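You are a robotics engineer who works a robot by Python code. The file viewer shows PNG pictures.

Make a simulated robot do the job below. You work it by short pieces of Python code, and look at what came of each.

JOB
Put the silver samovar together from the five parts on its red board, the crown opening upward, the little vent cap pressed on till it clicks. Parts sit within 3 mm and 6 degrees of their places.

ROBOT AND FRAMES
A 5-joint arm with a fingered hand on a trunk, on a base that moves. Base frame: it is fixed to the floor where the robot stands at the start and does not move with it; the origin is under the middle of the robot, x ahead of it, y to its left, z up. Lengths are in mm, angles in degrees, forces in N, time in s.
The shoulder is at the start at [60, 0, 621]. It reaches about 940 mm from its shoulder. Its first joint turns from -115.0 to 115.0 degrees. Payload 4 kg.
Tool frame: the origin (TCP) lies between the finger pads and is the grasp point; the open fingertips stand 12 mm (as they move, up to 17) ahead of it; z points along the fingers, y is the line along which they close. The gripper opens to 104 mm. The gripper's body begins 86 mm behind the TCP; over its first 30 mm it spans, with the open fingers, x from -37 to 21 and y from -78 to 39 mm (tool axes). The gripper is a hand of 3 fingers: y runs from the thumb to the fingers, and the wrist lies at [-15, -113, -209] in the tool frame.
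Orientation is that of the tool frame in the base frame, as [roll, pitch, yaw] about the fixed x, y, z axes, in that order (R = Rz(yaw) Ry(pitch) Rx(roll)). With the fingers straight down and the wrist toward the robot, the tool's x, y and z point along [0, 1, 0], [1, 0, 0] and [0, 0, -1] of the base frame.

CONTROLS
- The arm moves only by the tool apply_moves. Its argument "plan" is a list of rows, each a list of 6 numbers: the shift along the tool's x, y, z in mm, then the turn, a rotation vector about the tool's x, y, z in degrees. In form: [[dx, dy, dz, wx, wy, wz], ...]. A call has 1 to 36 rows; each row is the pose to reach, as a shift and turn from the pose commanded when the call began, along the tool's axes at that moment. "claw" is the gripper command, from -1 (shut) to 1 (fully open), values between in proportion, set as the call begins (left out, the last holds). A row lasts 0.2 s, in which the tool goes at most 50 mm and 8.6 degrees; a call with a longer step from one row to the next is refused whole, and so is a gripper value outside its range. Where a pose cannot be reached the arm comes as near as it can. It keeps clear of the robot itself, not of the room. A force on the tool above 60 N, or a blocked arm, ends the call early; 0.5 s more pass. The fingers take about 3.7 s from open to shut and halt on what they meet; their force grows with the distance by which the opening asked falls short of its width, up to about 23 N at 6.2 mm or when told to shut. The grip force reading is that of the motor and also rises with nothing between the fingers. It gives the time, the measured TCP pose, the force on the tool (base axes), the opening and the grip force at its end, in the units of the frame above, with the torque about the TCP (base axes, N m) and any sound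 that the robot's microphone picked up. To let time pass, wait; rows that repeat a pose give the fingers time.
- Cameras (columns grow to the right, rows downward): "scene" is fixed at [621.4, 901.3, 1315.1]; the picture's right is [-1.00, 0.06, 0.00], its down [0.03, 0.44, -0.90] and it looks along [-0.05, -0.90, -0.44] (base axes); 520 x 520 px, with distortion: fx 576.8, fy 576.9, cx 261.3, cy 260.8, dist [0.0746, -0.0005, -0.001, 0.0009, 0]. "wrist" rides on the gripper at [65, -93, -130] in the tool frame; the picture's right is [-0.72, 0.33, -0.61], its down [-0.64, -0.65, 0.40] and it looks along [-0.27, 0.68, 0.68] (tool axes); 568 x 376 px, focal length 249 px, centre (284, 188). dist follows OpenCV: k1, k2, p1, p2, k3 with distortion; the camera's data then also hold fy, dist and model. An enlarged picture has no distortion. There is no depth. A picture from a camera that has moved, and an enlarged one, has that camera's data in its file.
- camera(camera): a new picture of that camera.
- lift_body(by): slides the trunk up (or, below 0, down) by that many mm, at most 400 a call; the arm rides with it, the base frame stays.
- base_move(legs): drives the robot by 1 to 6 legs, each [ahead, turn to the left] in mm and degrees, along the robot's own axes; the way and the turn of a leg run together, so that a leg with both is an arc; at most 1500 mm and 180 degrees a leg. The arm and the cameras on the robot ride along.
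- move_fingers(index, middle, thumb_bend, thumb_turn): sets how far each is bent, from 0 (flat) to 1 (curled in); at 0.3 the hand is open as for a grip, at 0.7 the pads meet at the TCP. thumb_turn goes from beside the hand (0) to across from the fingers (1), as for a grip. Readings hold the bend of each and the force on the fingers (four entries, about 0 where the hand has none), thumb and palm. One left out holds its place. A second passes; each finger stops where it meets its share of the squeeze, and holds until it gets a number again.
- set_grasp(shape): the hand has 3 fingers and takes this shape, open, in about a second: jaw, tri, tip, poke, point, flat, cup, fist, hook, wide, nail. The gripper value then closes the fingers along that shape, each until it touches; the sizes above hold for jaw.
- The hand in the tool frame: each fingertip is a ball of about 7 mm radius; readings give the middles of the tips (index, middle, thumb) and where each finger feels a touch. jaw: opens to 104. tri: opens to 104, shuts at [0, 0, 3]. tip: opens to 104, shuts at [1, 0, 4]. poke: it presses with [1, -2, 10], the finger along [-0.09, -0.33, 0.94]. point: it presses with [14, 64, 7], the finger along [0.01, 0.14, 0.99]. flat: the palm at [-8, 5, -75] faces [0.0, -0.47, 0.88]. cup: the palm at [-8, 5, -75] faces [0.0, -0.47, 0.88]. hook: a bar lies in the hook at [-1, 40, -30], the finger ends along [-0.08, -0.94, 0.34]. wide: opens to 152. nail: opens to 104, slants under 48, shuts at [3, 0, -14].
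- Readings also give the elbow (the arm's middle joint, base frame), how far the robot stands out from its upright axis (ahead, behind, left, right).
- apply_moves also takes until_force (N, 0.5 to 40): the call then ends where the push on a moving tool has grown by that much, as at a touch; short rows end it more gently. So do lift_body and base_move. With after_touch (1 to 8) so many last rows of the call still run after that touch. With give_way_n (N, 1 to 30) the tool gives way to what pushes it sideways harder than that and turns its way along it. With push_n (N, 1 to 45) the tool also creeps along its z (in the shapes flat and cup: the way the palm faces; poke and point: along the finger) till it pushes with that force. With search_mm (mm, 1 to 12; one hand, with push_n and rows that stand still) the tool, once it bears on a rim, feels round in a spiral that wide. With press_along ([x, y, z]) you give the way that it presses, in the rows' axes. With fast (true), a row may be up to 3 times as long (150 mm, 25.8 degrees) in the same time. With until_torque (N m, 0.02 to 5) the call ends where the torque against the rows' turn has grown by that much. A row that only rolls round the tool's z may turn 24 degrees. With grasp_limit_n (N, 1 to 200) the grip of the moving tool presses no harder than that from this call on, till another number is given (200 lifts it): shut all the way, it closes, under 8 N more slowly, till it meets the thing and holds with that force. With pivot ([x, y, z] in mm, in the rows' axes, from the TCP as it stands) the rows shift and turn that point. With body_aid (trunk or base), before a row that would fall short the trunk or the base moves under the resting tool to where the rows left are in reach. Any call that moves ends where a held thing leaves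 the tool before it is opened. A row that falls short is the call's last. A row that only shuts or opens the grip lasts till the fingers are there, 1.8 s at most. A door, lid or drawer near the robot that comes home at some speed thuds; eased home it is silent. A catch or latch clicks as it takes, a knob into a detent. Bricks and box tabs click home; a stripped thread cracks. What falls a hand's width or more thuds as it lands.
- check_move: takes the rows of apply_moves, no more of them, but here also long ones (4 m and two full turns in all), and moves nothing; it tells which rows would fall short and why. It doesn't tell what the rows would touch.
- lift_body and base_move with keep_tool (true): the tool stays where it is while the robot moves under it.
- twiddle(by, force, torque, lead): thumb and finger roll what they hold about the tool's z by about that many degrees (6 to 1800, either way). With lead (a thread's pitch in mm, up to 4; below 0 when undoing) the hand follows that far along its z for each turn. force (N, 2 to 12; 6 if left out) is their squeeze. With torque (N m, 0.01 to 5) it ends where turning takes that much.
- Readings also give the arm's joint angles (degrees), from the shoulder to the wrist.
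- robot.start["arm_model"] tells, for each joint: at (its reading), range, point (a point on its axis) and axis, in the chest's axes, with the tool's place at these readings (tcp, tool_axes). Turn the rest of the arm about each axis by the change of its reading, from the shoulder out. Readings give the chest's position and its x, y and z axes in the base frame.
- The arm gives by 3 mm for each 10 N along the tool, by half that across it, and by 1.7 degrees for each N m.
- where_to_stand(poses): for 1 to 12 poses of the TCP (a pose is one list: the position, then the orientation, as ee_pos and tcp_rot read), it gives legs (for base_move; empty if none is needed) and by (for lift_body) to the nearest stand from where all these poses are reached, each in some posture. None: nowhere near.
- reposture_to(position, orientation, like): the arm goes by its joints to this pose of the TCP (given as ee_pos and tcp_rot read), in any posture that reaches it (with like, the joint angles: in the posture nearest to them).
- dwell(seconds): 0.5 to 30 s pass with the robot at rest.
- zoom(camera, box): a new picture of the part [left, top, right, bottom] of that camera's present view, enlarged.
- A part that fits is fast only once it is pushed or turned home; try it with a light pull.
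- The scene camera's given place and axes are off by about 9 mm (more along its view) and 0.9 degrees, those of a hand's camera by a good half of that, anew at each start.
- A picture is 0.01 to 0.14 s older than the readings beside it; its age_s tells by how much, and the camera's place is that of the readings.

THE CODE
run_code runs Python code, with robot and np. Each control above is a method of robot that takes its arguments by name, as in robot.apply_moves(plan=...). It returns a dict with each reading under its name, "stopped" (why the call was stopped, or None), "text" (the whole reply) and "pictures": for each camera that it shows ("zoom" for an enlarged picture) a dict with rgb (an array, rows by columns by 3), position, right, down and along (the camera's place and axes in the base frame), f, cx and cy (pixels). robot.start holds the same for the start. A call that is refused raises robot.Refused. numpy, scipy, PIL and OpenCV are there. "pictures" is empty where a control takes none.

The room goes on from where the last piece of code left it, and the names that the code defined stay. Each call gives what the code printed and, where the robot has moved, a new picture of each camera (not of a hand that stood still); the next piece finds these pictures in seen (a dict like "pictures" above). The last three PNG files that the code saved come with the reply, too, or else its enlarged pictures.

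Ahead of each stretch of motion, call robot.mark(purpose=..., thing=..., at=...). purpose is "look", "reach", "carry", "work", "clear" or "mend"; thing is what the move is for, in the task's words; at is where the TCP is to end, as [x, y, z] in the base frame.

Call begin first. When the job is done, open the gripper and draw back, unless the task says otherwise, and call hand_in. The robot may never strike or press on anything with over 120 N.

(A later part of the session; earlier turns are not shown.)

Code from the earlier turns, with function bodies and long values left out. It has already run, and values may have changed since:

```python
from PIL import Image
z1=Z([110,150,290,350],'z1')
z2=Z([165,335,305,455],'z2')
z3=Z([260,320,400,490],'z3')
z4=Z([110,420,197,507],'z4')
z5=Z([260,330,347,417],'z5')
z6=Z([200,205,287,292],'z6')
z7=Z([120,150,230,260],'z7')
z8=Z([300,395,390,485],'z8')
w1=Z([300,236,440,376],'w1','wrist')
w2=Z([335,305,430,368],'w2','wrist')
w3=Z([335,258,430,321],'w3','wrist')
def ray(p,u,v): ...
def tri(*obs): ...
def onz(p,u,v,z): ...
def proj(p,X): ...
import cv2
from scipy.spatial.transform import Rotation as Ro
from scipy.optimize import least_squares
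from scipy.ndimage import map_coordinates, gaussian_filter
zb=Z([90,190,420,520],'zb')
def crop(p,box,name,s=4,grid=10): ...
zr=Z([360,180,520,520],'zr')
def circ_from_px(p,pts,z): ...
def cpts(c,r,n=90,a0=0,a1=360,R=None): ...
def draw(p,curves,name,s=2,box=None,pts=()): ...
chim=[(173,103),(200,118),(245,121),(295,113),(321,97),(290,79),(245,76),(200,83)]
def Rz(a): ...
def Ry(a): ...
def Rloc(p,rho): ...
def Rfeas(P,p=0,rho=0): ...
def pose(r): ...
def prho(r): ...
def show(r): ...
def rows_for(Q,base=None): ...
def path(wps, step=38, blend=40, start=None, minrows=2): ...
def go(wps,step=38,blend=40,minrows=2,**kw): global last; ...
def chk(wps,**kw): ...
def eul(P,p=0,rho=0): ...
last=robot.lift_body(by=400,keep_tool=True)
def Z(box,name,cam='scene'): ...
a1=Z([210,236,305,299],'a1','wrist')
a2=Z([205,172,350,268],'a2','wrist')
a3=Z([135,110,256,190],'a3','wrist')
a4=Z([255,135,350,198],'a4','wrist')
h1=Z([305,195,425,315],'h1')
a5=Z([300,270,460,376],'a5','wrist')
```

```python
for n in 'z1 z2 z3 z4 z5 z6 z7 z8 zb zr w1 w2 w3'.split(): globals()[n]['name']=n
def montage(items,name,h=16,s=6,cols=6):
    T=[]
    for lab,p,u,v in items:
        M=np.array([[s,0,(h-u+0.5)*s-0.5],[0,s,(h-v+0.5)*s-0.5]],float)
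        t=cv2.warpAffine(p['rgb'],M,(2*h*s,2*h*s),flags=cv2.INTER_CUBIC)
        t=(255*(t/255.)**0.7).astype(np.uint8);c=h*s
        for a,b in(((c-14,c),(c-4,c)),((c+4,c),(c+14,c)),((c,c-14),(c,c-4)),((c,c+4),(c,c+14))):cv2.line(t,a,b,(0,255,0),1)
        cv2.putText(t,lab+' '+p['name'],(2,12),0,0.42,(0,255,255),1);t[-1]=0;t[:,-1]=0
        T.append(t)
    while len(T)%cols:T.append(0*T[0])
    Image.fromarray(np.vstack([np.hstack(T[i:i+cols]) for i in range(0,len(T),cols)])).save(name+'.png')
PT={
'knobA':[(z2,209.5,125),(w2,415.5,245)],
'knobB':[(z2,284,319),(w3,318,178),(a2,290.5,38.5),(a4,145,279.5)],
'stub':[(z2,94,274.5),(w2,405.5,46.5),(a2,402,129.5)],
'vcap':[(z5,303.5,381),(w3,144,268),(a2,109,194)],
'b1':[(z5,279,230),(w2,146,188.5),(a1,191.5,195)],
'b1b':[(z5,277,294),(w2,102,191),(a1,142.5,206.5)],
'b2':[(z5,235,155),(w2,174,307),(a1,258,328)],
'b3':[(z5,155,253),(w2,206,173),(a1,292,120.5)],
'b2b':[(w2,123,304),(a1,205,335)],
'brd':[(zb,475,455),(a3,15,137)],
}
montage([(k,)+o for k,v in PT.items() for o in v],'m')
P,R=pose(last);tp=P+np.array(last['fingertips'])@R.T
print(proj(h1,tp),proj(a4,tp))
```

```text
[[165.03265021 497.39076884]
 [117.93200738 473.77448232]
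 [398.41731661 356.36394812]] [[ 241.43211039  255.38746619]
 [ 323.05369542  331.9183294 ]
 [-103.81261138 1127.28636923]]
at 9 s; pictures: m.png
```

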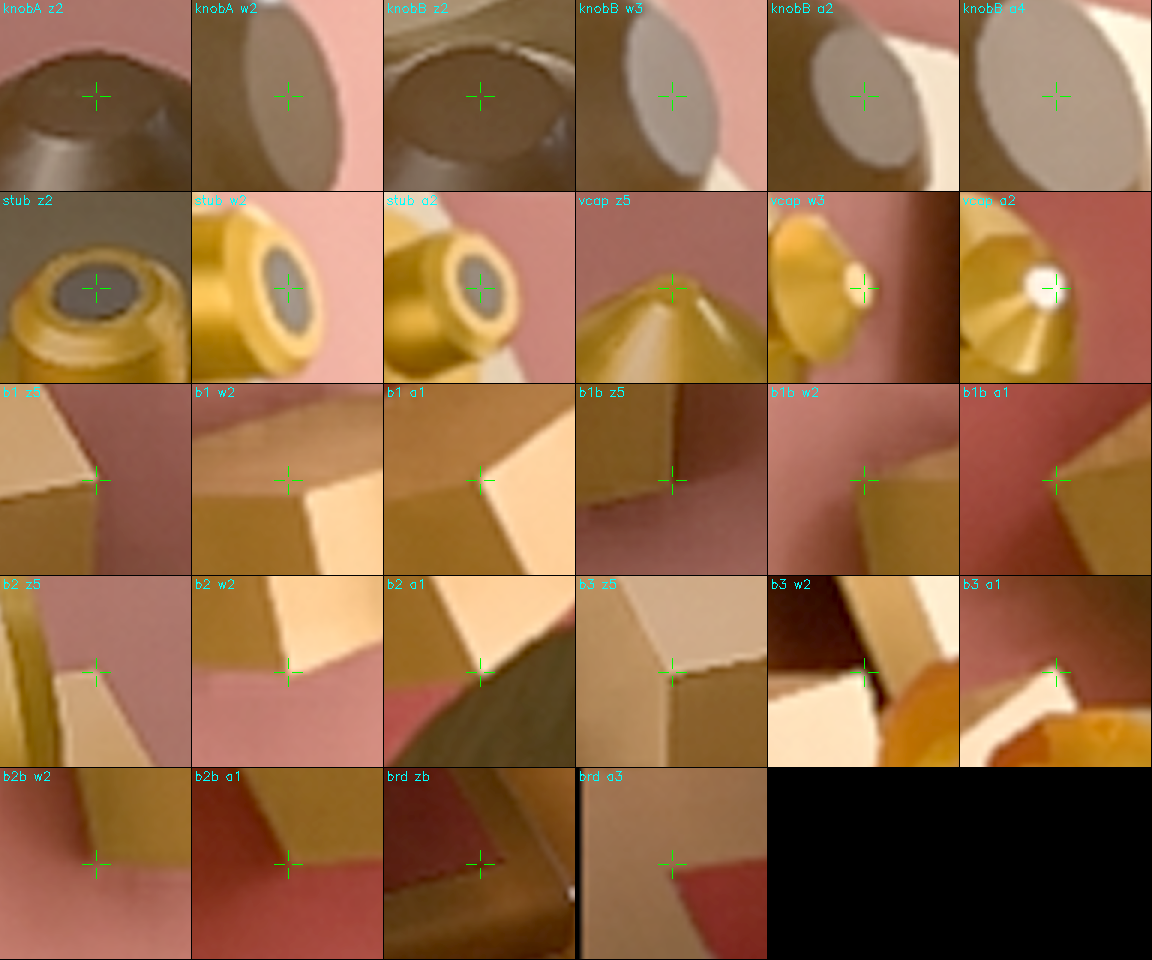

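```python
PT={
'knobA':[(z2,209.5,125),(w2,416.3,245.5)],
'knobB':[(z2,284,320.3),(w3,318,177),(a2,290.7,38.7),(a4,145.5,279)],
'stub':[(z2,94,274.8),(w2,405.3,47),(a2,402.2,129.2)],
'vcap':[(z5,303.5,381.5),(w3,143,267.4),(a2,107.2,193.8)],
'b1':[(z5,279.5,230),(w2,148,191),(a1,191.5,194.7)],
'b1b':[(z5,277,294.7),(w2,100.5,191),(a1,142,206.7)],
'b2':[(z5,235.7,154.6),(w2,174,307.3),(a1,258,328.5)],
'b3':[(z5,154.3,253.5),(w2,205.5,172.7),(a1,292.3,119.5)],
'b2b':[(w2,122.7,303.5),(a1,205,335)],
'brd':[(zb,479,454.5),(a3,15,138.3)],
}
def snap(p,pts,nrm,w=3,thr=6):
    im=gaussian_filter(p['rgb'].astype(float),(0.8,0.8,0));H,W=im.shape[:2]
    t=np.arange(-w-1,w+1.01,0.25);out=[]
    for a,n in zip(pts,nrm):
        q=a+t[:,None]*n
        if q.min()<1 or q[:,0].max()>W-1 or q[:,1].max()>H-1:continue
        v=np.stack([map_coordinates(im[...,c],[q[:,1]-.5,q[:,0]-.5],order=1) for c in range(3)],1)
        g=np.linalg.norm(v[8:]-v[:-8],axis=1)/2;i=g.argmax()
        if 0<i<len(g)-1 and g[i]>thr: out.append(q[i+4])
    return np.array(out)
def ell_edges(p,init,w=3,keep=None,n=72):
    pts=np.array(init,np.float32)
    for it in range(3):
        (cx,cy),(a,b),an=cv2.fitEllipse(pts.astype(np.float32));an=np.radians(an)
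        t=np.linspace(0,2*np.pi,n,endpoint=False);Rr=np.array([[np.cos(an),-np.sin(an)],[np.sin(an),np.cos(an)]])
        E=np.stack([a/2*np.cos(t),b/2*np.sin(t)],1)@Rr.T+[cx,cy]
        N=np.stack([b*np.cos(t),a*np.sin(t)],1)@Rr.T;N/=np.linalg.norm(N,axis=1)[:,None]
        m=np.array([keep(*e) if keep else True for e in E])
        e=snap(p,E[m],N[m],w if it==0 else 2)
        pts=np.vstack([e,init])
    return e
CI={}
CI['hole']=[(z2,ell_edges(z2,[(177,258),(245,211),(313,255),(245,301),(195,226),(295,287)])),
            (a2,ell_edges(a2,[(281,163),(310,121),(352,145),(367,195),(338,237),(296,212)])),
            (w1,ell_edges(w1,[(317,202),(328,182),(345,196),(353,225),(341,249),(324,232)],w=2))]
CI['lid']=[(a2,ell_edges(a2,[(171,165),(185,80),(255,25),(340,57),(410,140),(425,210),(200,268),(250,330),(320,359)],keep=lambda u,v:(u<255) or (v>340 and u<335) or (u>405 and 150<v<220))),
           (z2,ell_edges(z2,[(51,290),(75,215),(140,172),(260,153),(350,170),(420,222),(440,275),(415,340),(340,394),(240,413),(140,395),(75,347)],w=4,keep=lambda u,v:not(180<u<240 and v<200)))]
CI['crin']=[(z8,ell_edges(z8,[(145,290),(180,230),(250,211),(330,235),(380,305),(370,340)],keep=lambda u,v:v<305 or (u>350 and v<335))),
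            (a3,ell_edges(a3,[(182,205),(200,163),(250,148),(320,180),(354,250),(335,295),(285,309)],keep=lambda u,v:v<200 or u>270))]
CI['ccap']=[(z4,ell_edges(z4,[(119,290),(150,225),(285,184),(345,215),(361,260),(320,330),(220,364),(145,340)],keep=lambda u,v:not(178<u<282 and v<230))),
            (a4,ell_edges(a4,[(219,100),(228,72),(247,64),(280,80),(317,145),(232,145),(260,178)],keep=lambda u,v:(u<262) or (v<88) or (130<v<165)))]
for p in (z2,a2,a3): draw(p,[],'d_'+p['name'],pts=np.vstack([e for v in CI.values() for q,e in v if q is p]))
TIPS=[(h1,0,152,457),(h1,1,104,436),(h1,2,384,313)]
CAL=dict(scene=np.zeros(6),wrist=np.zeros(6));NU={}
def key_of(p):return tuple(np.round(p['position'],1))
def cor(p,cal=None,nu=None):
    cal=CAL if cal is None else cal;nu=NU if nu is None else nu
    e=cal[p['cam']];A=np.stack([p['right'],p['down'],p['along']],1)
    if p['cam']=='wrist' and key_of(p) in nu:e=e+nu[key_of(p)]
    B=A@Ro.from_rotvec(e[3:],degrees=True).as_matrix()
    q=dict(p);q.update(position=p['position']+A@e[:3],right=B[:,0],down=B[:,1],along=B[:,2]);return q
def cres(p,e,c,r,nz=np.array([0,0,1.])):
    # pixel distance of edge points from a projected circle
    def rad(e):
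        d=p['along']+np.outer((e[:,0]-p['cx'])/p['f'],p['right'])+np.outer((e[:,1]-p['cy'])/p['f'],p['down'])
        X=p['position']+d*(((c-p['position'])@nz)/(d@nz))[:,None];return np.linalg.norm(X-c,axis=1)-r
    f=rad(e);g=np.hypot(rad(e+[.1,0])-f,rad(e+[0,.1])-f)*10
    return f/g
X3={};C3={'hole':[621,268,795,25],'lid':[621,268,787,73],'crin':[484,370,797,25],'ccap':[720,382,790,24]}
EXTRA=[]
def BA():
    global CAL,NU
    pk=list(PT);ck=list(CI)
    nk=sorted({key_of(o[0]) for v in list(PT.values())+list(CI.values()) for o in v if o[0]['cam']=='wrist'})
    x0=np.r_[CAL['scene'],CAL['wrist'],np.zeros(6*len(nk)),np.concatenate([tri(*[(cor(p),u,v) for p,u,v in PT[k]])[0] for k in pk]),np.concatenate([C3[k] for k in ck])]
    def un(x):
        cal=dict(scene=x[:6],wrist=x[6:12]);i=12
        nu={k:x[i+6*j:i+6*j+6] for j,k in enumerate(nk)};i+=6*len(nk)
        X={k:x[i+3*j:i+3*j+3] for j,k in enumerate(pk)};i+=3*len(pk)
        C={k:x[i+4*j:i+4*j+4] for j,k in enumerate(ck)};return cal,nu,X,C
    def f(x,rep=False):
        cal,nu,X,C=un(x);cache={}
        def cc(p):
            if id(p) not in cache:cache[id(p)]=cor(p,cal,nu)
            return cache[id(p)]
        r=[cal['scene']/[6,6,10,.6,.6,.6],cal['wrist']/[3,3,4,.35,.35,.35]]+[v/[.25,.25,.25,.07,.07,.07] for v in nu.values()]
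        for k in pk:
            for p,u,v in PT[k]:
                d=proj(cc(p),X[k])-[u,v];r.append(d/0.7)
                if rep and np.abs(d).max()>1.3:print('  ',k,p['name'],d.round(1))
        for k in ck:
            for p,e in CI[k]:
                d=cres(cc(p),e,C[k][:3],C[k][3]);r.append(d/1.5)
                if rep:print('  ',k,p['name'],len(e),'rms',np.sqrt((d**2).mean()).round(2))
        for p,i,u,v in TIPS:
            d=proj(cc(p),p['pose'][0]+p['pose'][1]@p['tips'][i])-[u,v];r.append(d/5)
            if rep:print('   tip',p['name'],d.round(1))
        for g in EXTRA:r.append(np.atleast_1d(g(X,C)))
        return np.concatenate(r)
    s=least_squares(f,x0,loss='soft_l1',f_scale=2,x_scale='jac');f(s.x,True)
    CAL,NU,X,C=un(s.x);X3.update(X);C3.update(C)
    sd=un(np.sqrt(np.diag(np.linalg.inv(s.jac.T@s.jac))))
    for k in CAL:print(k,CAL[k].round(2),sd[0][k].round(2))
    for k in NU:print(np.array(k),NU[k].round(2))
    for k in X:print(k,X[k].round(1),sd[2][k].round(1))
    for k in C:print(k,C[k].round(1),sd[3][k].round(1))
EXTRA=[lambda X,C:np.array([X['knobA'][2]-X['knobB'][2],X['b1'][2]-X['b2'][2],X['b1'][2]-X['b3'][2],X['b1b'][2]-X['b2b'][2],(X['b1b'][2]-X['brd'][2])/3])/0.15]
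np.set_printoptions(suppress=True,linewidth=160)
BA()
```

```text
hole z2 72 rms 0.36
   hole a2 72 rms 0.29
   hole w1 72 rms 0.36
   lid a2 38 rms 0.4
   lid z2 58 rms 0.35
   crin z8 43 rms 0.23
   crin a3 52 rms 0.23
   ccap z4 62 rms 0.35
   ccap a4 46 rms 0.4
   tip h1 [-1.2  0.8]
   tip h1 [-0.5 -1.3]
   tip h1 [-1.3  1.7]
scene [-0.46  0.71  1.93 -0.78  0.41  0.55] [2.6  1.53 5.22 0.1  0.17 0.13]
wrist [-0.67 -0.64  1.98 -0.24  0.1  -0.03] [1.18 2.44 1.14 0.14 0.12 0.13]
[  48.1  198.7 1149.3] [ 0.02  0.02 -0.04 -0.03  0.02 -0.01]
[ 320.6  250.7 1073.8] [-0.03 -0.02  0.05  0.02 -0.02  0.01]
knobA [633.1 214.8 809.5] [1.4 2.2 1.4]
knobB [608.7 328.5 809.5] [1.4 2.5 1.4]
stub [676.1 283.3 795.6] [1.6 2.4 1.5]
vcap [512.8 285.8 795.4] [1.1 2.3 1.3]
b1 [509.5 224.7 791.4] [1.1 2.1 1.3]
b1b [509.6 224.6 771.5] [1.1 2.1 1.3]
b2 [516.2 193.4 791.4] [1.1 2.  1.3]
b3 [541.1 231.6 791.4] [1.1 2.1 1.3]
b2b [516.  193.5 771.5] [1.1 2.  1.3]
brd [431.8 413.9 771.5] [1.1 2.6 1.4]
hole [621.3 271.5 791.4  25. ] [1.4 2.3 1.4 0.1]
lid [621.2 271.5 783.3  72. ] [1.4 2.3 1.4 0.3]
crin [484.6 378.5 791.5  24.6] [1.1 2.5 1.3 0.1]
ccap [720.  383.7 784.2  23.8] [1.8 2.8 1.5 0.1]
at 9 s; pictures: d_z2.png, d_a2.png, d_a3.png
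```

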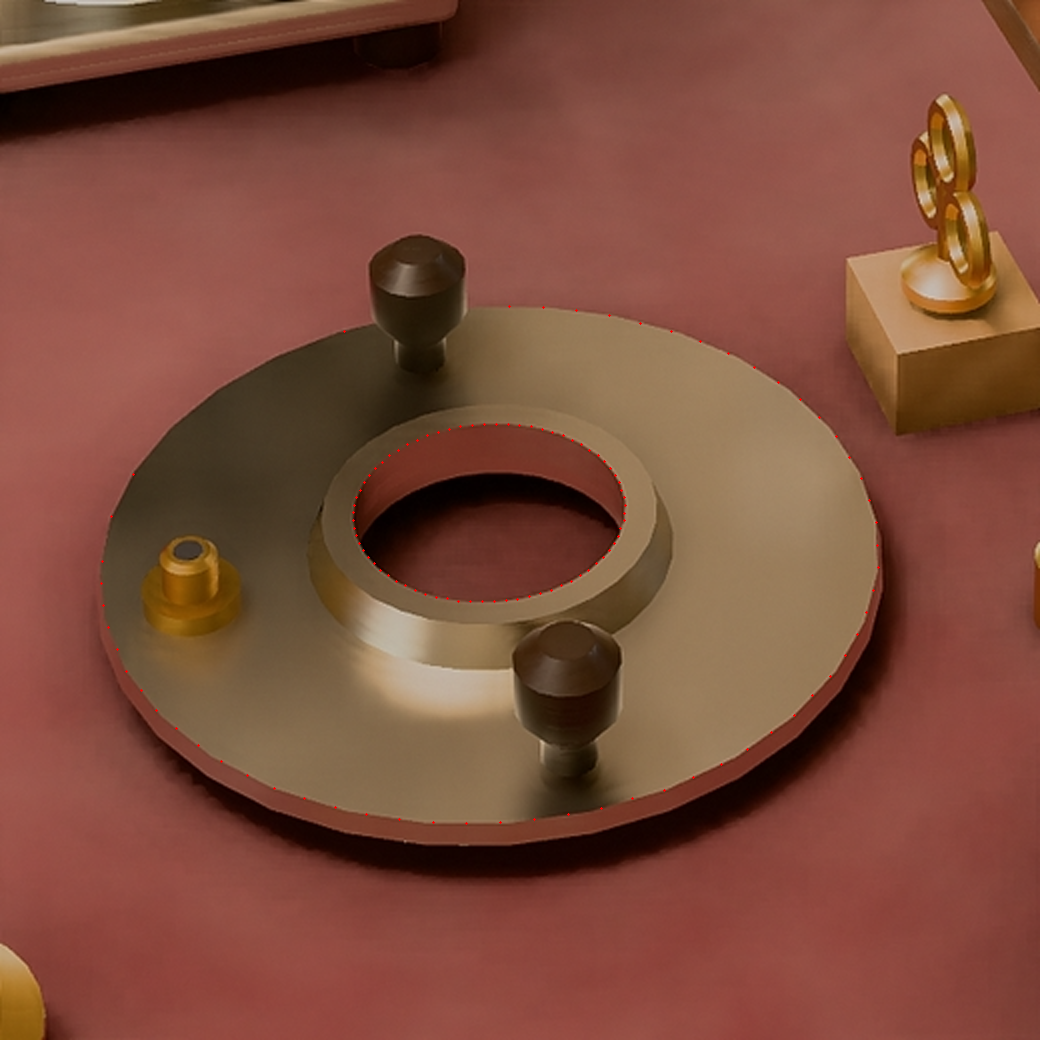

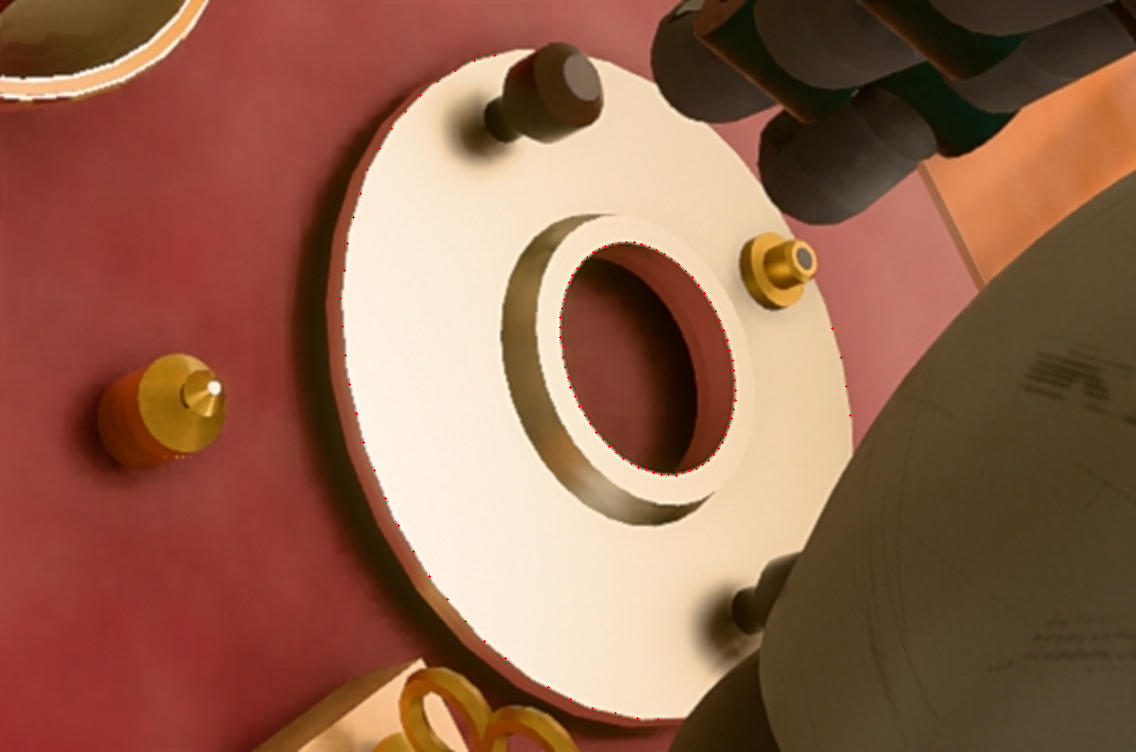

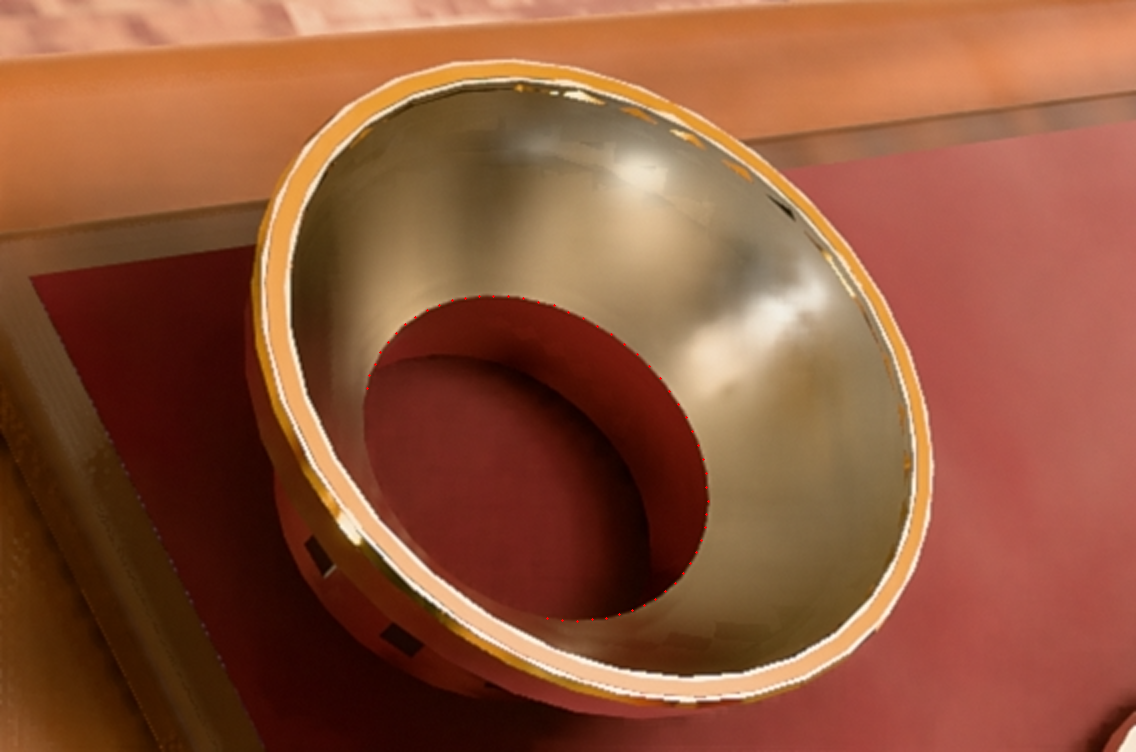

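```python
def rect(p,O,U,V,ur,vr,s=10,g=5,corr=True):
    # picture laid onto the plane O+uU+vV, v up
    p=cor(p) if corr else p
    us=np.arange(ur[0],ur[1],1/s);vs=np.arange(vr[1],vr[0],-1/s)
    X=np.asarray(O,float)+us[None,:,None]*np.asarray(U)+vs[:,None,None]*np.asarray(V)
    q=(proj(p,X)-0.5).astype(np.float32)
    im=cv2.remap(p['rgb'],q[...,0],q[...,1],cv2.INTER_CUBIC);im=(255*(im/255.)**0.75).astype(np.uint8);ov=im.copy()
    for u in np.arange(np.ceil(ur[0]/g)*g,ur[1],g):
        x=int(round((u-ur[0])*s));cv2.line(ov,(x,0),(x,len(vs)),(0,255,0) if u==0 else (0,255,255),1)
    for v in np.arange(np.ceil(vr[0]/g)*g,vr[1],g):
        y=int(round((vr[1]-v)*s));cv2.line(ov,(0,y),(len(us),y),(0,255,0) if v==0 else (0,255,255),1)
    im=cv2.addWeighted(im,0.72,ov,0.28,0)
    for u in np.arange(np.ceil(ur[0]/g/2)*g*2,ur[1],2*g):cv2.putText(im,'%d'%u,(int((u-ur[0])*s)+1,12),0,0.4,(255,255,255),1)
    for v in np.arange(np.ceil(vr[0]/g/2)*g*2,vr[1],2*g):cv2.putText(im,'%d'%v,(1,int((vr[1]-v)*s)-1),0,0.4,(255,255,255),1)
    return im
def save(ims,name):
    h=max(i.shape[0] for i in ims);Image.fromarray(np.hstack([np.pad(i,((0,h-i.shape[0]),(0,2),(0,0))) for i in ims])).save(name+'.png')
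EZ=np.array([0,0,1.])
def side(p,O,ur,vr,s=10,g=5):
    d=np.asarray(O,float)-cor(p)['position'];U=np.cross(d,EZ);U/=np.linalg.norm(U)
    return rect(p,O,U,EZ,ur,vr,s,g)
bu=Rz(12.1)[:,0];bv=Rz(12.1)[:,1]
K0=np.array([528.65,212.5,791.4])
save([rect(a1,K0,-bv,EZ,(-25,25),(-5,55)),rect(w2,K0,-bv,EZ,(-25,25),(-5,55)),side(z5,K0,(-15,15),(-5,55))],'k')
e_rim=ell_edges(z7,[(51,238),(75,204),(140,174),(175,167),(340,159),(400,169),(445,193),(459,217),(430,253),(350,285),(260,297),(160,294),(85,274)],keep=lambda u,v:not(172<u<338))
e_ch=ell_edges(z7,[(180,102),(200,89),(245,82),(290,85),(314,97),(290,111),(245,117),(200,113)])
draw(z7,[],'d',pts=np.vstack([e_rim,e_ch]))
for z in (995,1000,1005):print('rim in',z,circ_from_px(cor(z7),e_rim,z))
for z in (1040,1045,1050):print('ch in',z,circ_from_px(cor(z7),e_ch,z),circ_from_px(cor(z7),chim,z))
print(tri((cor(z1),328,450),(cor(a5),92,203)))
e_f1=ell_edges(z1,[(135,418),(150,393),(150,441),(200,455),(260,446),(295,412),(280,386)],keep=lambda u,v:v>392)
e_f2=ell_edges(a5,[(149,210),(160,135),(195,105),(235,130),(165,300),(225,359),(262,320)],keep=lambda u,v:u<235)
save([np.array(Image.open('z1.png'))],'tmp');draw(a5,[],'d2',pts=e_f2);draw(z1,[],'d3',pts=e_f1)
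for z in (792,796,800):print(z,circ_from_px(cor(z1),e_f1,z),circ_from_px(cor(a5),e_f2,z))
save([rect(a1,K0,-bv,EZ,(-25,25),(-5,55)),rect(w2,K0,-bv,EZ,(-25,25),(-5,55)),side(z5,K0,(-15,15),(-5,55))],'k')
```

```text
rim in 995 (array([697.63721346,  44.45956025,  66.12130645]), np.float64(0.3150175996094191))
rim in 1000 (array([696.44665972,  57.88320681,  65.08366335]), np.float64(0.3100740211061037))
rim in 1005 (array([695.25610599,  71.30685337,  64.04602026]), np.float64(0.30513044347790697))
ch in 1040 (array([696.82136786,  53.27203817,  18.80741447]), np.float64(1.8818783043603204)) (array([697.03125477,  51.6046984 ,  23.16960741]), np.float64(0.5619117793326467))
ch in 1045 (array([695.44991739,  68.74237768,  18.463728  ]), np.float64(1.8474888795053737)) (array([695.65596883,  67.10550686,  22.74620627]), np.float64(0.5516434102652426))
ch in 1050 (array([694.07846692,  84.21271719,  18.12004152]), np.float64(1.8130994548098123)) (array([694.28068289,  82.60631532,  22.32280513]), np.float64(0.5413750412302321))
(array([624.3,  95. , 791.2]), [0.0, 0.0])
792 (array([697.91441453,  43.62220452,  52.31577029]), np.float64(0.5921635724993024)) (array([701.6061998 ,  46.37101658,  52.73705179]), np.float64(0.47264430558281845))
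796 (array([697.33051515,  50.18819861,  51.9145857 ]), np.float64(0.5876225527267067)) (array([696.18312928,  49.30448586,  51.98426173]), np.float64(0.4658975891609316))
800 (array([696.74661577,  56.7541927 ,  51.51340111]), np.float64(0.583081534684311)) (array([690.76005876,  52.23795515,  51.23147168]), np.float64(0.4591508727439688))
at 9 s; pictures: d2.png, d3.png, k.png
```

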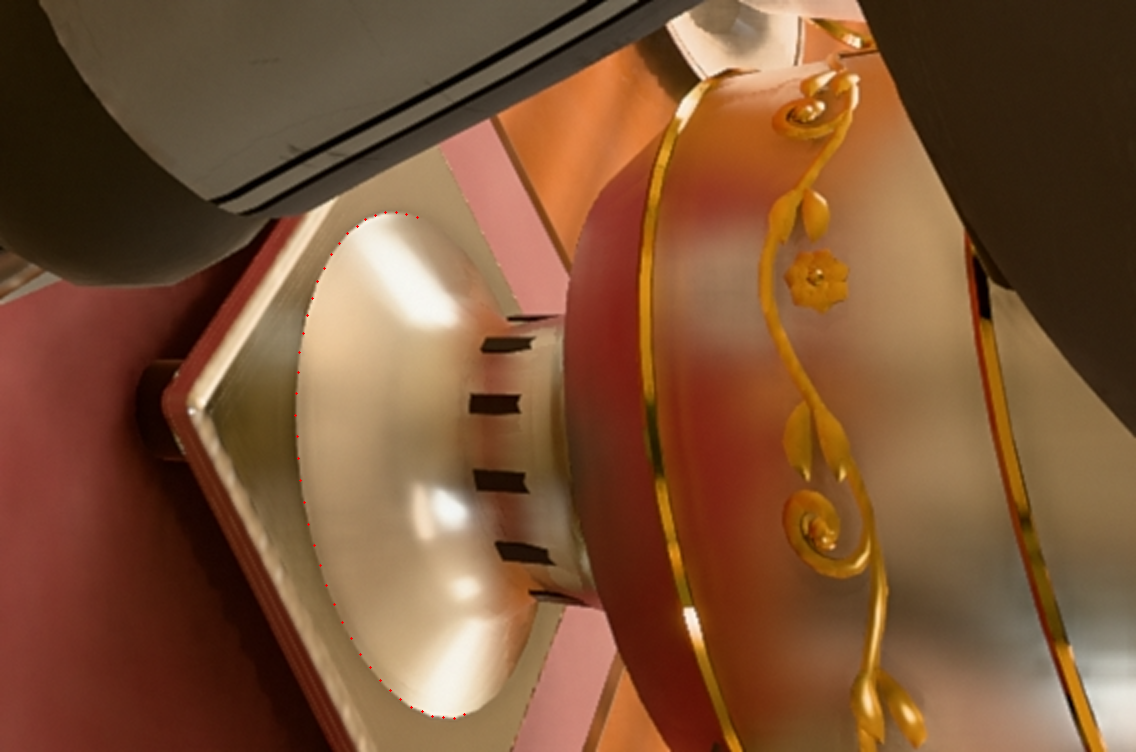

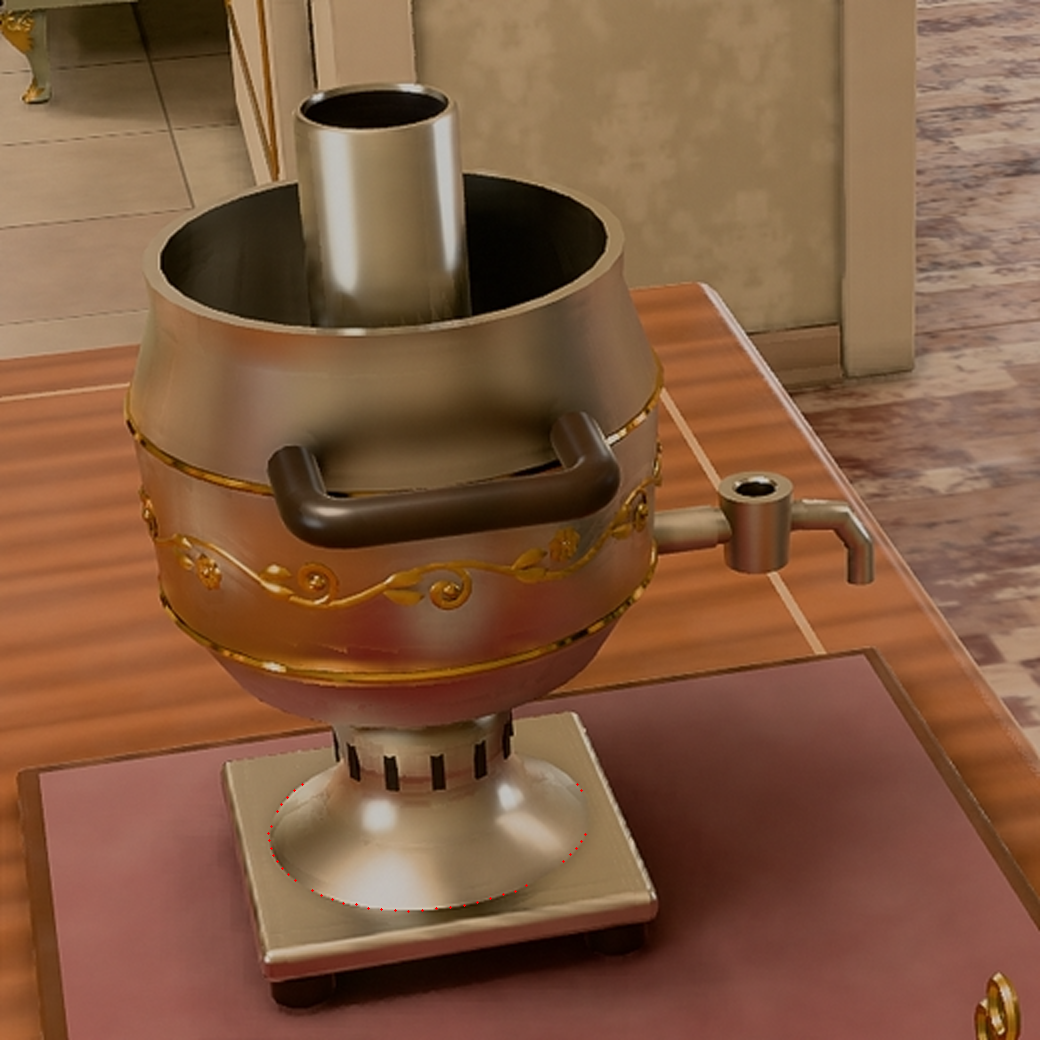

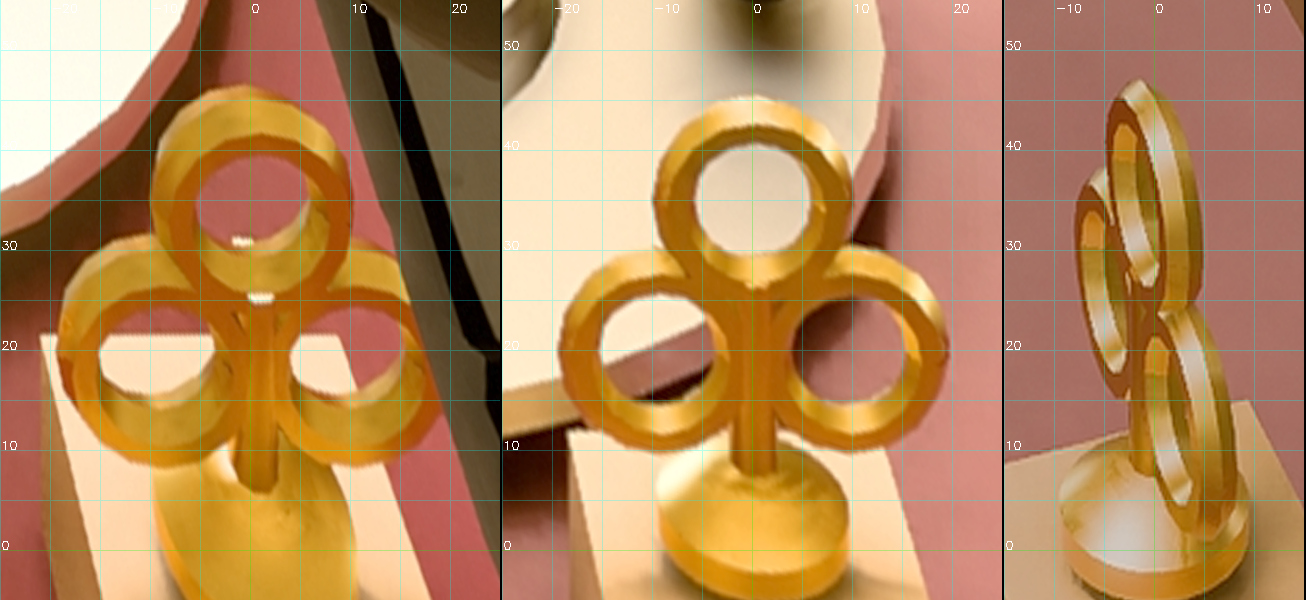

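```python
SA=np.array([697.3,49.5,0])
o,d=ray(cor(z6),272.5,231.5);TAP=o+d*((SA-o)@bv)/(d@bv);print(TAP,(SA-TAP)@bu)
save([side(z1,SA+[0,0,900],(0,140),(-40,150),s=4,g=5),side(z6,TAP,(-35,20),(-35,35),s=10)],'k')
t1=Z([215,240,380,360],'t1','wrist')
P,R=pose(last)
for nm,a,b in [('PIP',(h1,233,336),(a4,368,143)),('DIP',(h1,196,413),(a4,264,205))]:
    X,e=tri((cor(a[0]),)+a[1:],(cor(b[0]),)+b[1:]);print(nm,(R.T@(X-P)).round(1),e)
def intool(p,u,v,x):
    P,R=p['pose'];o,d=ray(cor(p),u,v);o=R.T@(o-P);d=R.T@d;return (o+d*(x-o[0])/d[0]).round(1)
print('MCP i',[intool(h1,270,187,x) for x in (8,12)],'MCP m',[intool(h1,200,152,x) for x in (-14,-18)])
print('thumb IP disc',[intool(h1,412,270,x) for x in (8,11,14)],'thumb MCP',[intool(h1,387,180,x) for x in (0,4)])
h2=Z([310,120,510,320],'h2')
```

```text
[587.38220345  25.93566623 901.96886417] 112.41530066700322
PIP [ 15.5  41.9 -36. ] [0.1, 0.1]
DIP [ 13.3  50.4 -12.2] [0.1, 0.1]
MCP i [array([  8. ,  24.4, -74.3]), array([ 12. ,  30.3, -78. ])] MCP m [array([-14. ,  29. , -77.5]), array([-18. ,  23.5, -74.1])]
thumb IP disc [array([  8. , -58.6, -17.5]), array([ 11. , -53.5, -20.8]), array([ 14. , -48.4, -24. ])] thumb MCP [array([  0. , -47.8, -49.3]), array([  4. , -41.2, -53.2])]
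at 9 s; pictures: k.png, t1.png, h2.png
```

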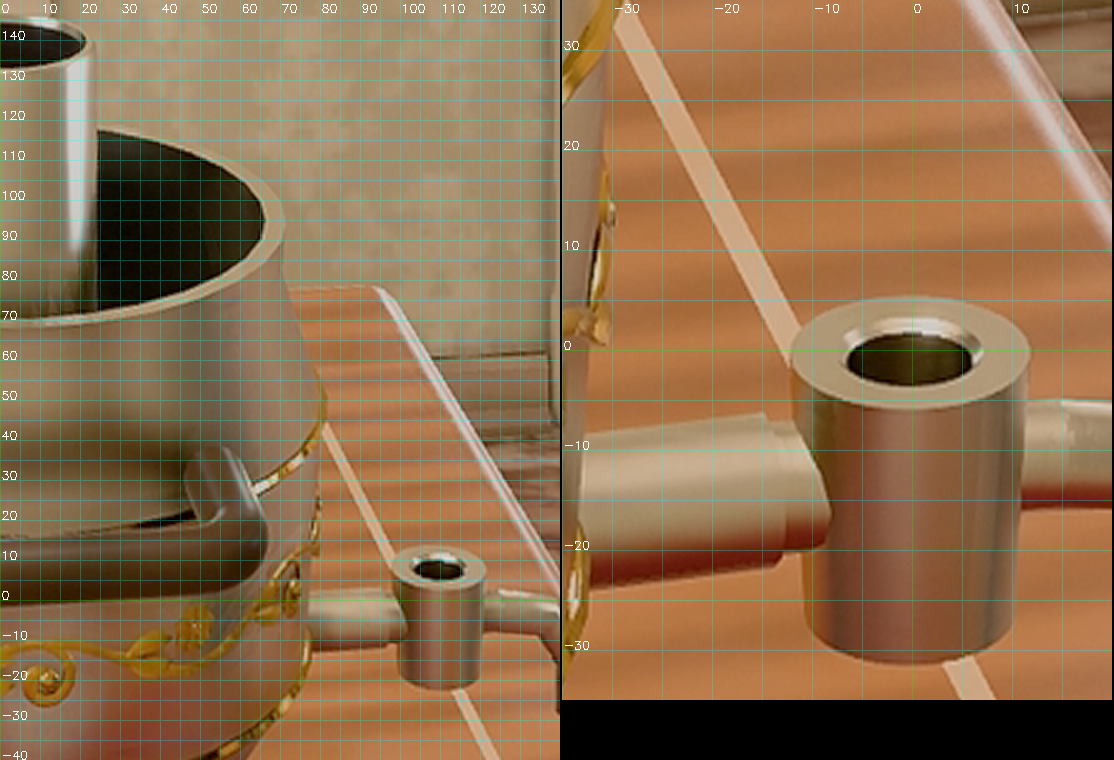

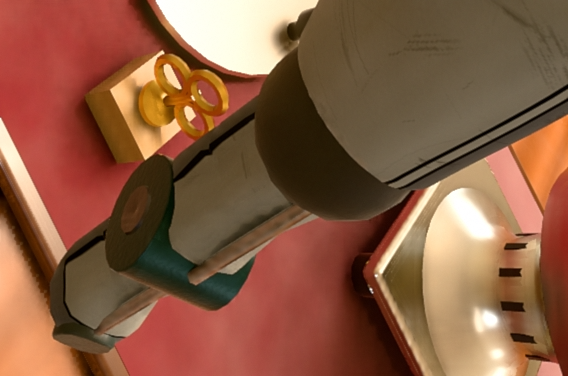

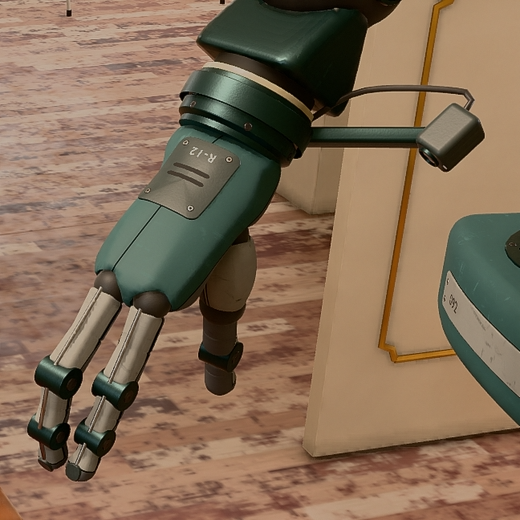

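```python
def tcp_for(X,G,p=0,rho=0):
    P=np.array(X,float)
    for i in range(6):P=np.asarray(X)-Rfeas(P,p,rho)@np.asarray(G)
    return np.r_[P,p,rho]
KP,KR=-15,-12
L=Rloc(KP,KR);print(L.round(3))
GK=np.array([-1.5,3,6])
w=tcp_for(K0+[0,0,68],GK,KP,KR);print(w)
chk([w])
robot.mark(purpose='reach',thing='tap key',at=[float(x) for x in w[:3]])
go([w+[-12,0,30,0,0],w],step=32,claw=-0.35)
```

```text
[[-0.128  0.955  0.267]
 [ 0.978  0.166 -0.125]
 [-0.164  0.245 -0.956]]
[523.69292086 212.19606059 864.15236649 -15.         -12.        ]
6 every row is in reach
{'stopped': None, 't': 10.8, 'ee_pos': [522.6, 211.5, 864.5], 'tcp_rot': [165.8, 9.3, 121.2], 'force': [0.4, 0.6, -0.1], 'wrist_torque': [-0.01, -0.01, 0.0], 'opening': 33.4, 'grasp_force': 0.1, 'bend': [0.58, 0.57, 0.57, 1.0], 'finger forces': [0.0, 0.1, 0.1, 0.0, 0.0, 0.0], 'fingertips': [[6.0, 23.5, 3.9], [-10.9, 24.7, 4.6], [0.4, -24.3, 3.3]], 'joint angles': [-23.8, 18.0, 0.0, 132.6, 0.0, -22.5, -11.9], 'chest position': [0.8, 0.1, 1018.4]}
["joints allow a turn about the tool's z of: [0.0, 0.0]"]
at 11 s; pictures: scene, wrist
```

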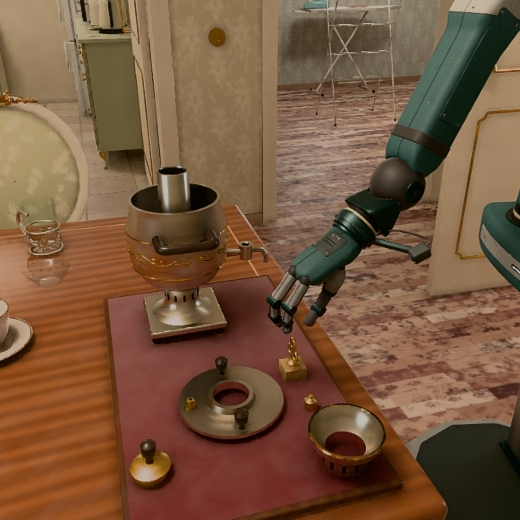

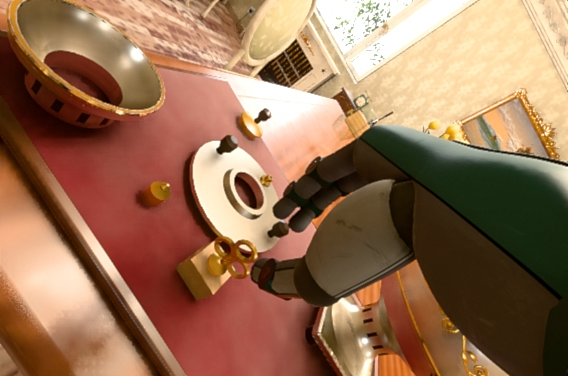

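```python
b1=Z([168,230,280,304],'b1','wrist')
b2=Z([130,105,320,232],'b2','wrist')
h3=Z([255,255,365,365],'h3')
b3=Z([0,0,200,132],'b3','wrist')
b4=Z([290,282,432,376],'b4','wrist')
def predict(p,keys):return [(k,p)+tuple(proj(cor(p),X3[k]).round(1)) for k in keys]
it=predict(b1,['b1','b1b','b2','b2b'])+predict(b2,['knobB','stub','vcap','knobA'])
print([(i[0],i[2],i[3]) for i in it]);montage(it,'m')
save([b1['rgb'],b2['rgb']],'k');draw(h3,[],'h3d')
```

```text
[('b1', np.float64(123.4), np.float64(162.7)), ('b1b', np.float64(45.2), np.float64(202.3)), ('b2', np.float64(236.6), np.float64(340.4)), ('b2b', np.float64(152.4), np.float64(371.7)), ('knobB', np.float64(315.1), np.float64(106.7)), ('stub', np.float64(423.9), np.float64(218.5)), ('vcap', np.float64(119.8), np.float64(243.5)), ('knobA', np.float64(470.6), np.float64(363.6))]
at 11 s; pictures: m.png, k.png, h3d.png
```

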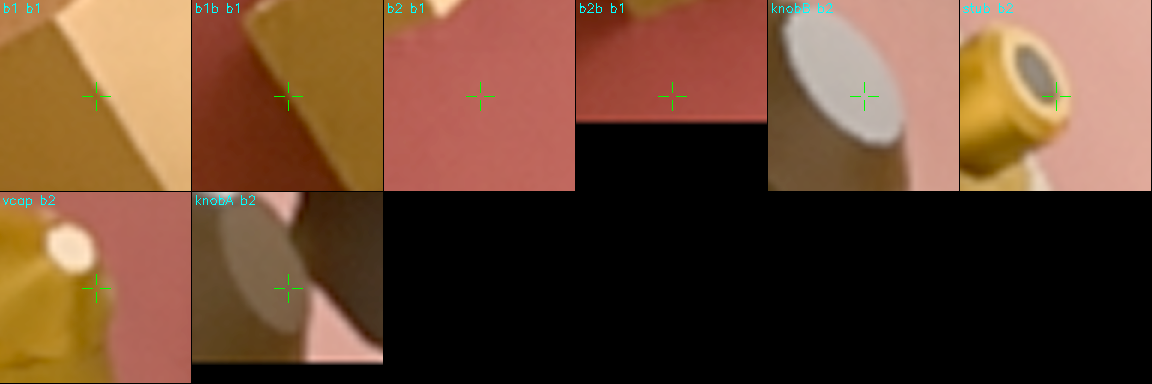

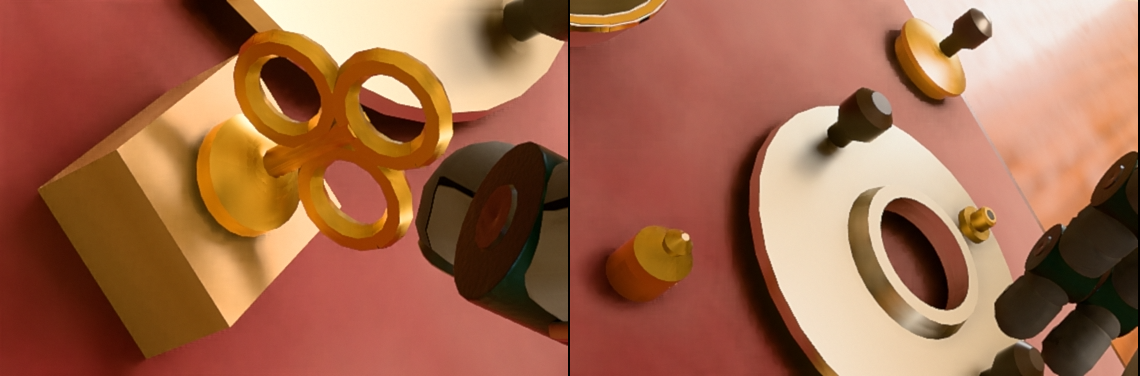

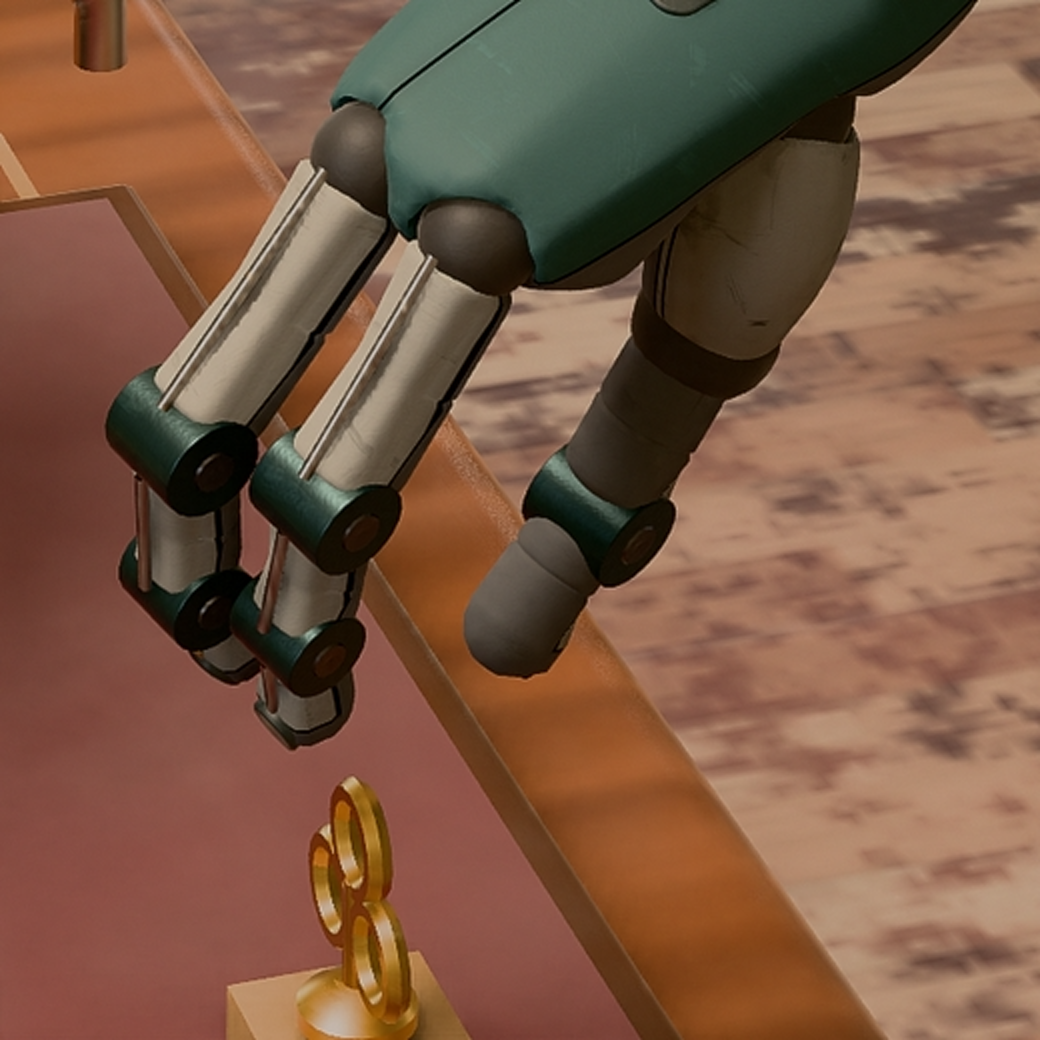

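```python
def addm(it,offs):
    # offs: where the feature really is in each montage tile, relative to the cross (montage px)
    for (k,p,u,v),o in zip(it,offs):
        if o is not None:PT.setdefault(k,[]).append((p,u+o[0]/6,v+o[1]/6))
addm(it,[(-43,-77),(-43,-69),(-40,-77),(-39,-74),(-20,-19),(-22,-27),(-25,-41),(-24,-24)])
def cir_edges(p,c,r,w=4,keep=None,n=72,shift=(0,0),R=None,thr=6):
    q=cor(p);E=proj(q,cpts(c,r,n+1,R=R))[:-1]+shift;T=np.roll(E,-1,0)-np.roll(E,1,0);N=np.stack([T[:,1],-T[:,0]],1);N/=np.linalg.norm(N,axis=1)[:,None]
    m=np.array([keep(*e) if keep else True for e in E]);return snap(p,E[m],N[m],w,thr)
CI['foot']=[(z1,e_f1[e_f1[:,0]<250]),(a5,e_f2)];C3['foot']=[697,49.5,795.5,52]
BA()
draw(b2,[cpts(C3[k][:3],C3[k][3]) for k in C3],'d1');draw(b3,[cpts(C3[k][:3],C3[k][3]) for k in C3],'d2');draw(b4,[cpts(C3[k][:3],C3[k][3]) for k in C3],'d3')
```

```text
hole z2 72 rms 0.36
   hole a2 72 rms 0.29
   hole w1 72 rms 0.35
   lid a2 38 rms 0.4
   lid z2 58 rms 0.34
   crin z8 43 rms 0.23
   crin a3 52 rms 0.25
   ccap z4 62 rms 0.35
   ccap a4 46 rms 0.41
   foot z1 29 rms 0.24
   foot a5 41 rms 0.29
   tip h1 [-0.9  0.7]
   tip h1 [ 0.1 -1.4]
   tip h1 [-1.1  2.7]
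scene [ 0.1   0.33 -1.49 -0.8   0.31  0.43] [2.4  1.39 3.42 0.09 0.16 0.11]
wrist [ 0.39 -1.54  1.61 -0.05  0.08 -0.1 ] [0.99 1.9  0.85 0.11 0.11 0.11]
[  48.1  198.7 1149.3] [ 0.05  0.05 -0.06 -0.05  0.01 -0.03]
[ 320.6  250.7 1073.8] [-0.2  -0.28  0.11  0.11 -0.08  0.03]
[376.3 219.4 954.8] [ 0.15  0.2  -0.04 -0.04  0.07 -0.  ]
knobA [633.9 217.6 810.6] [1.1 1.7 1.3]
knobB [609.3 331.2 810.6] [1.  1.8 1.3]
stub [676.7 286.5 796.9] [1.1 1.8 1.3]
vcap [513.3 288.3 796.7] [0.9 1.7 1.2]
b1 [510.1 227.2 792.6] [0.9 1.6 1.2]
b1b [510.2 227.  772.7] [0.9 1.6 1.2]
b2 [516.9 195.9 792.6] [0.9 1.6 1.2]
b3 [541.7 234.1 792.6] [0.9 1.6 1.2]
b2b [516.8 195.9 772.7] [0.9 1.6 1.2]
brd [431.8 416.2 772.7] [1.1 1.9 1.3]
hole [621.9 274.4 792.6  25. ] [1.  1.7 1.3 0.1]
lid [621.8 274.3 784.5  72. ] [1.  1.7 1.3 0.2]
crin [484.8 380.9 792.7  24.6] [1.  1.8 1.2 0.1]
ccap [720.3 387.1 785.7  23.8] [1.3 2.  1.3 0.1]
foot [698.4  52.  796.3  52.1] [1.3 1.6 1.4 0.2]
at 11 s; pictures: d1.png, d2.png, d3.png
```

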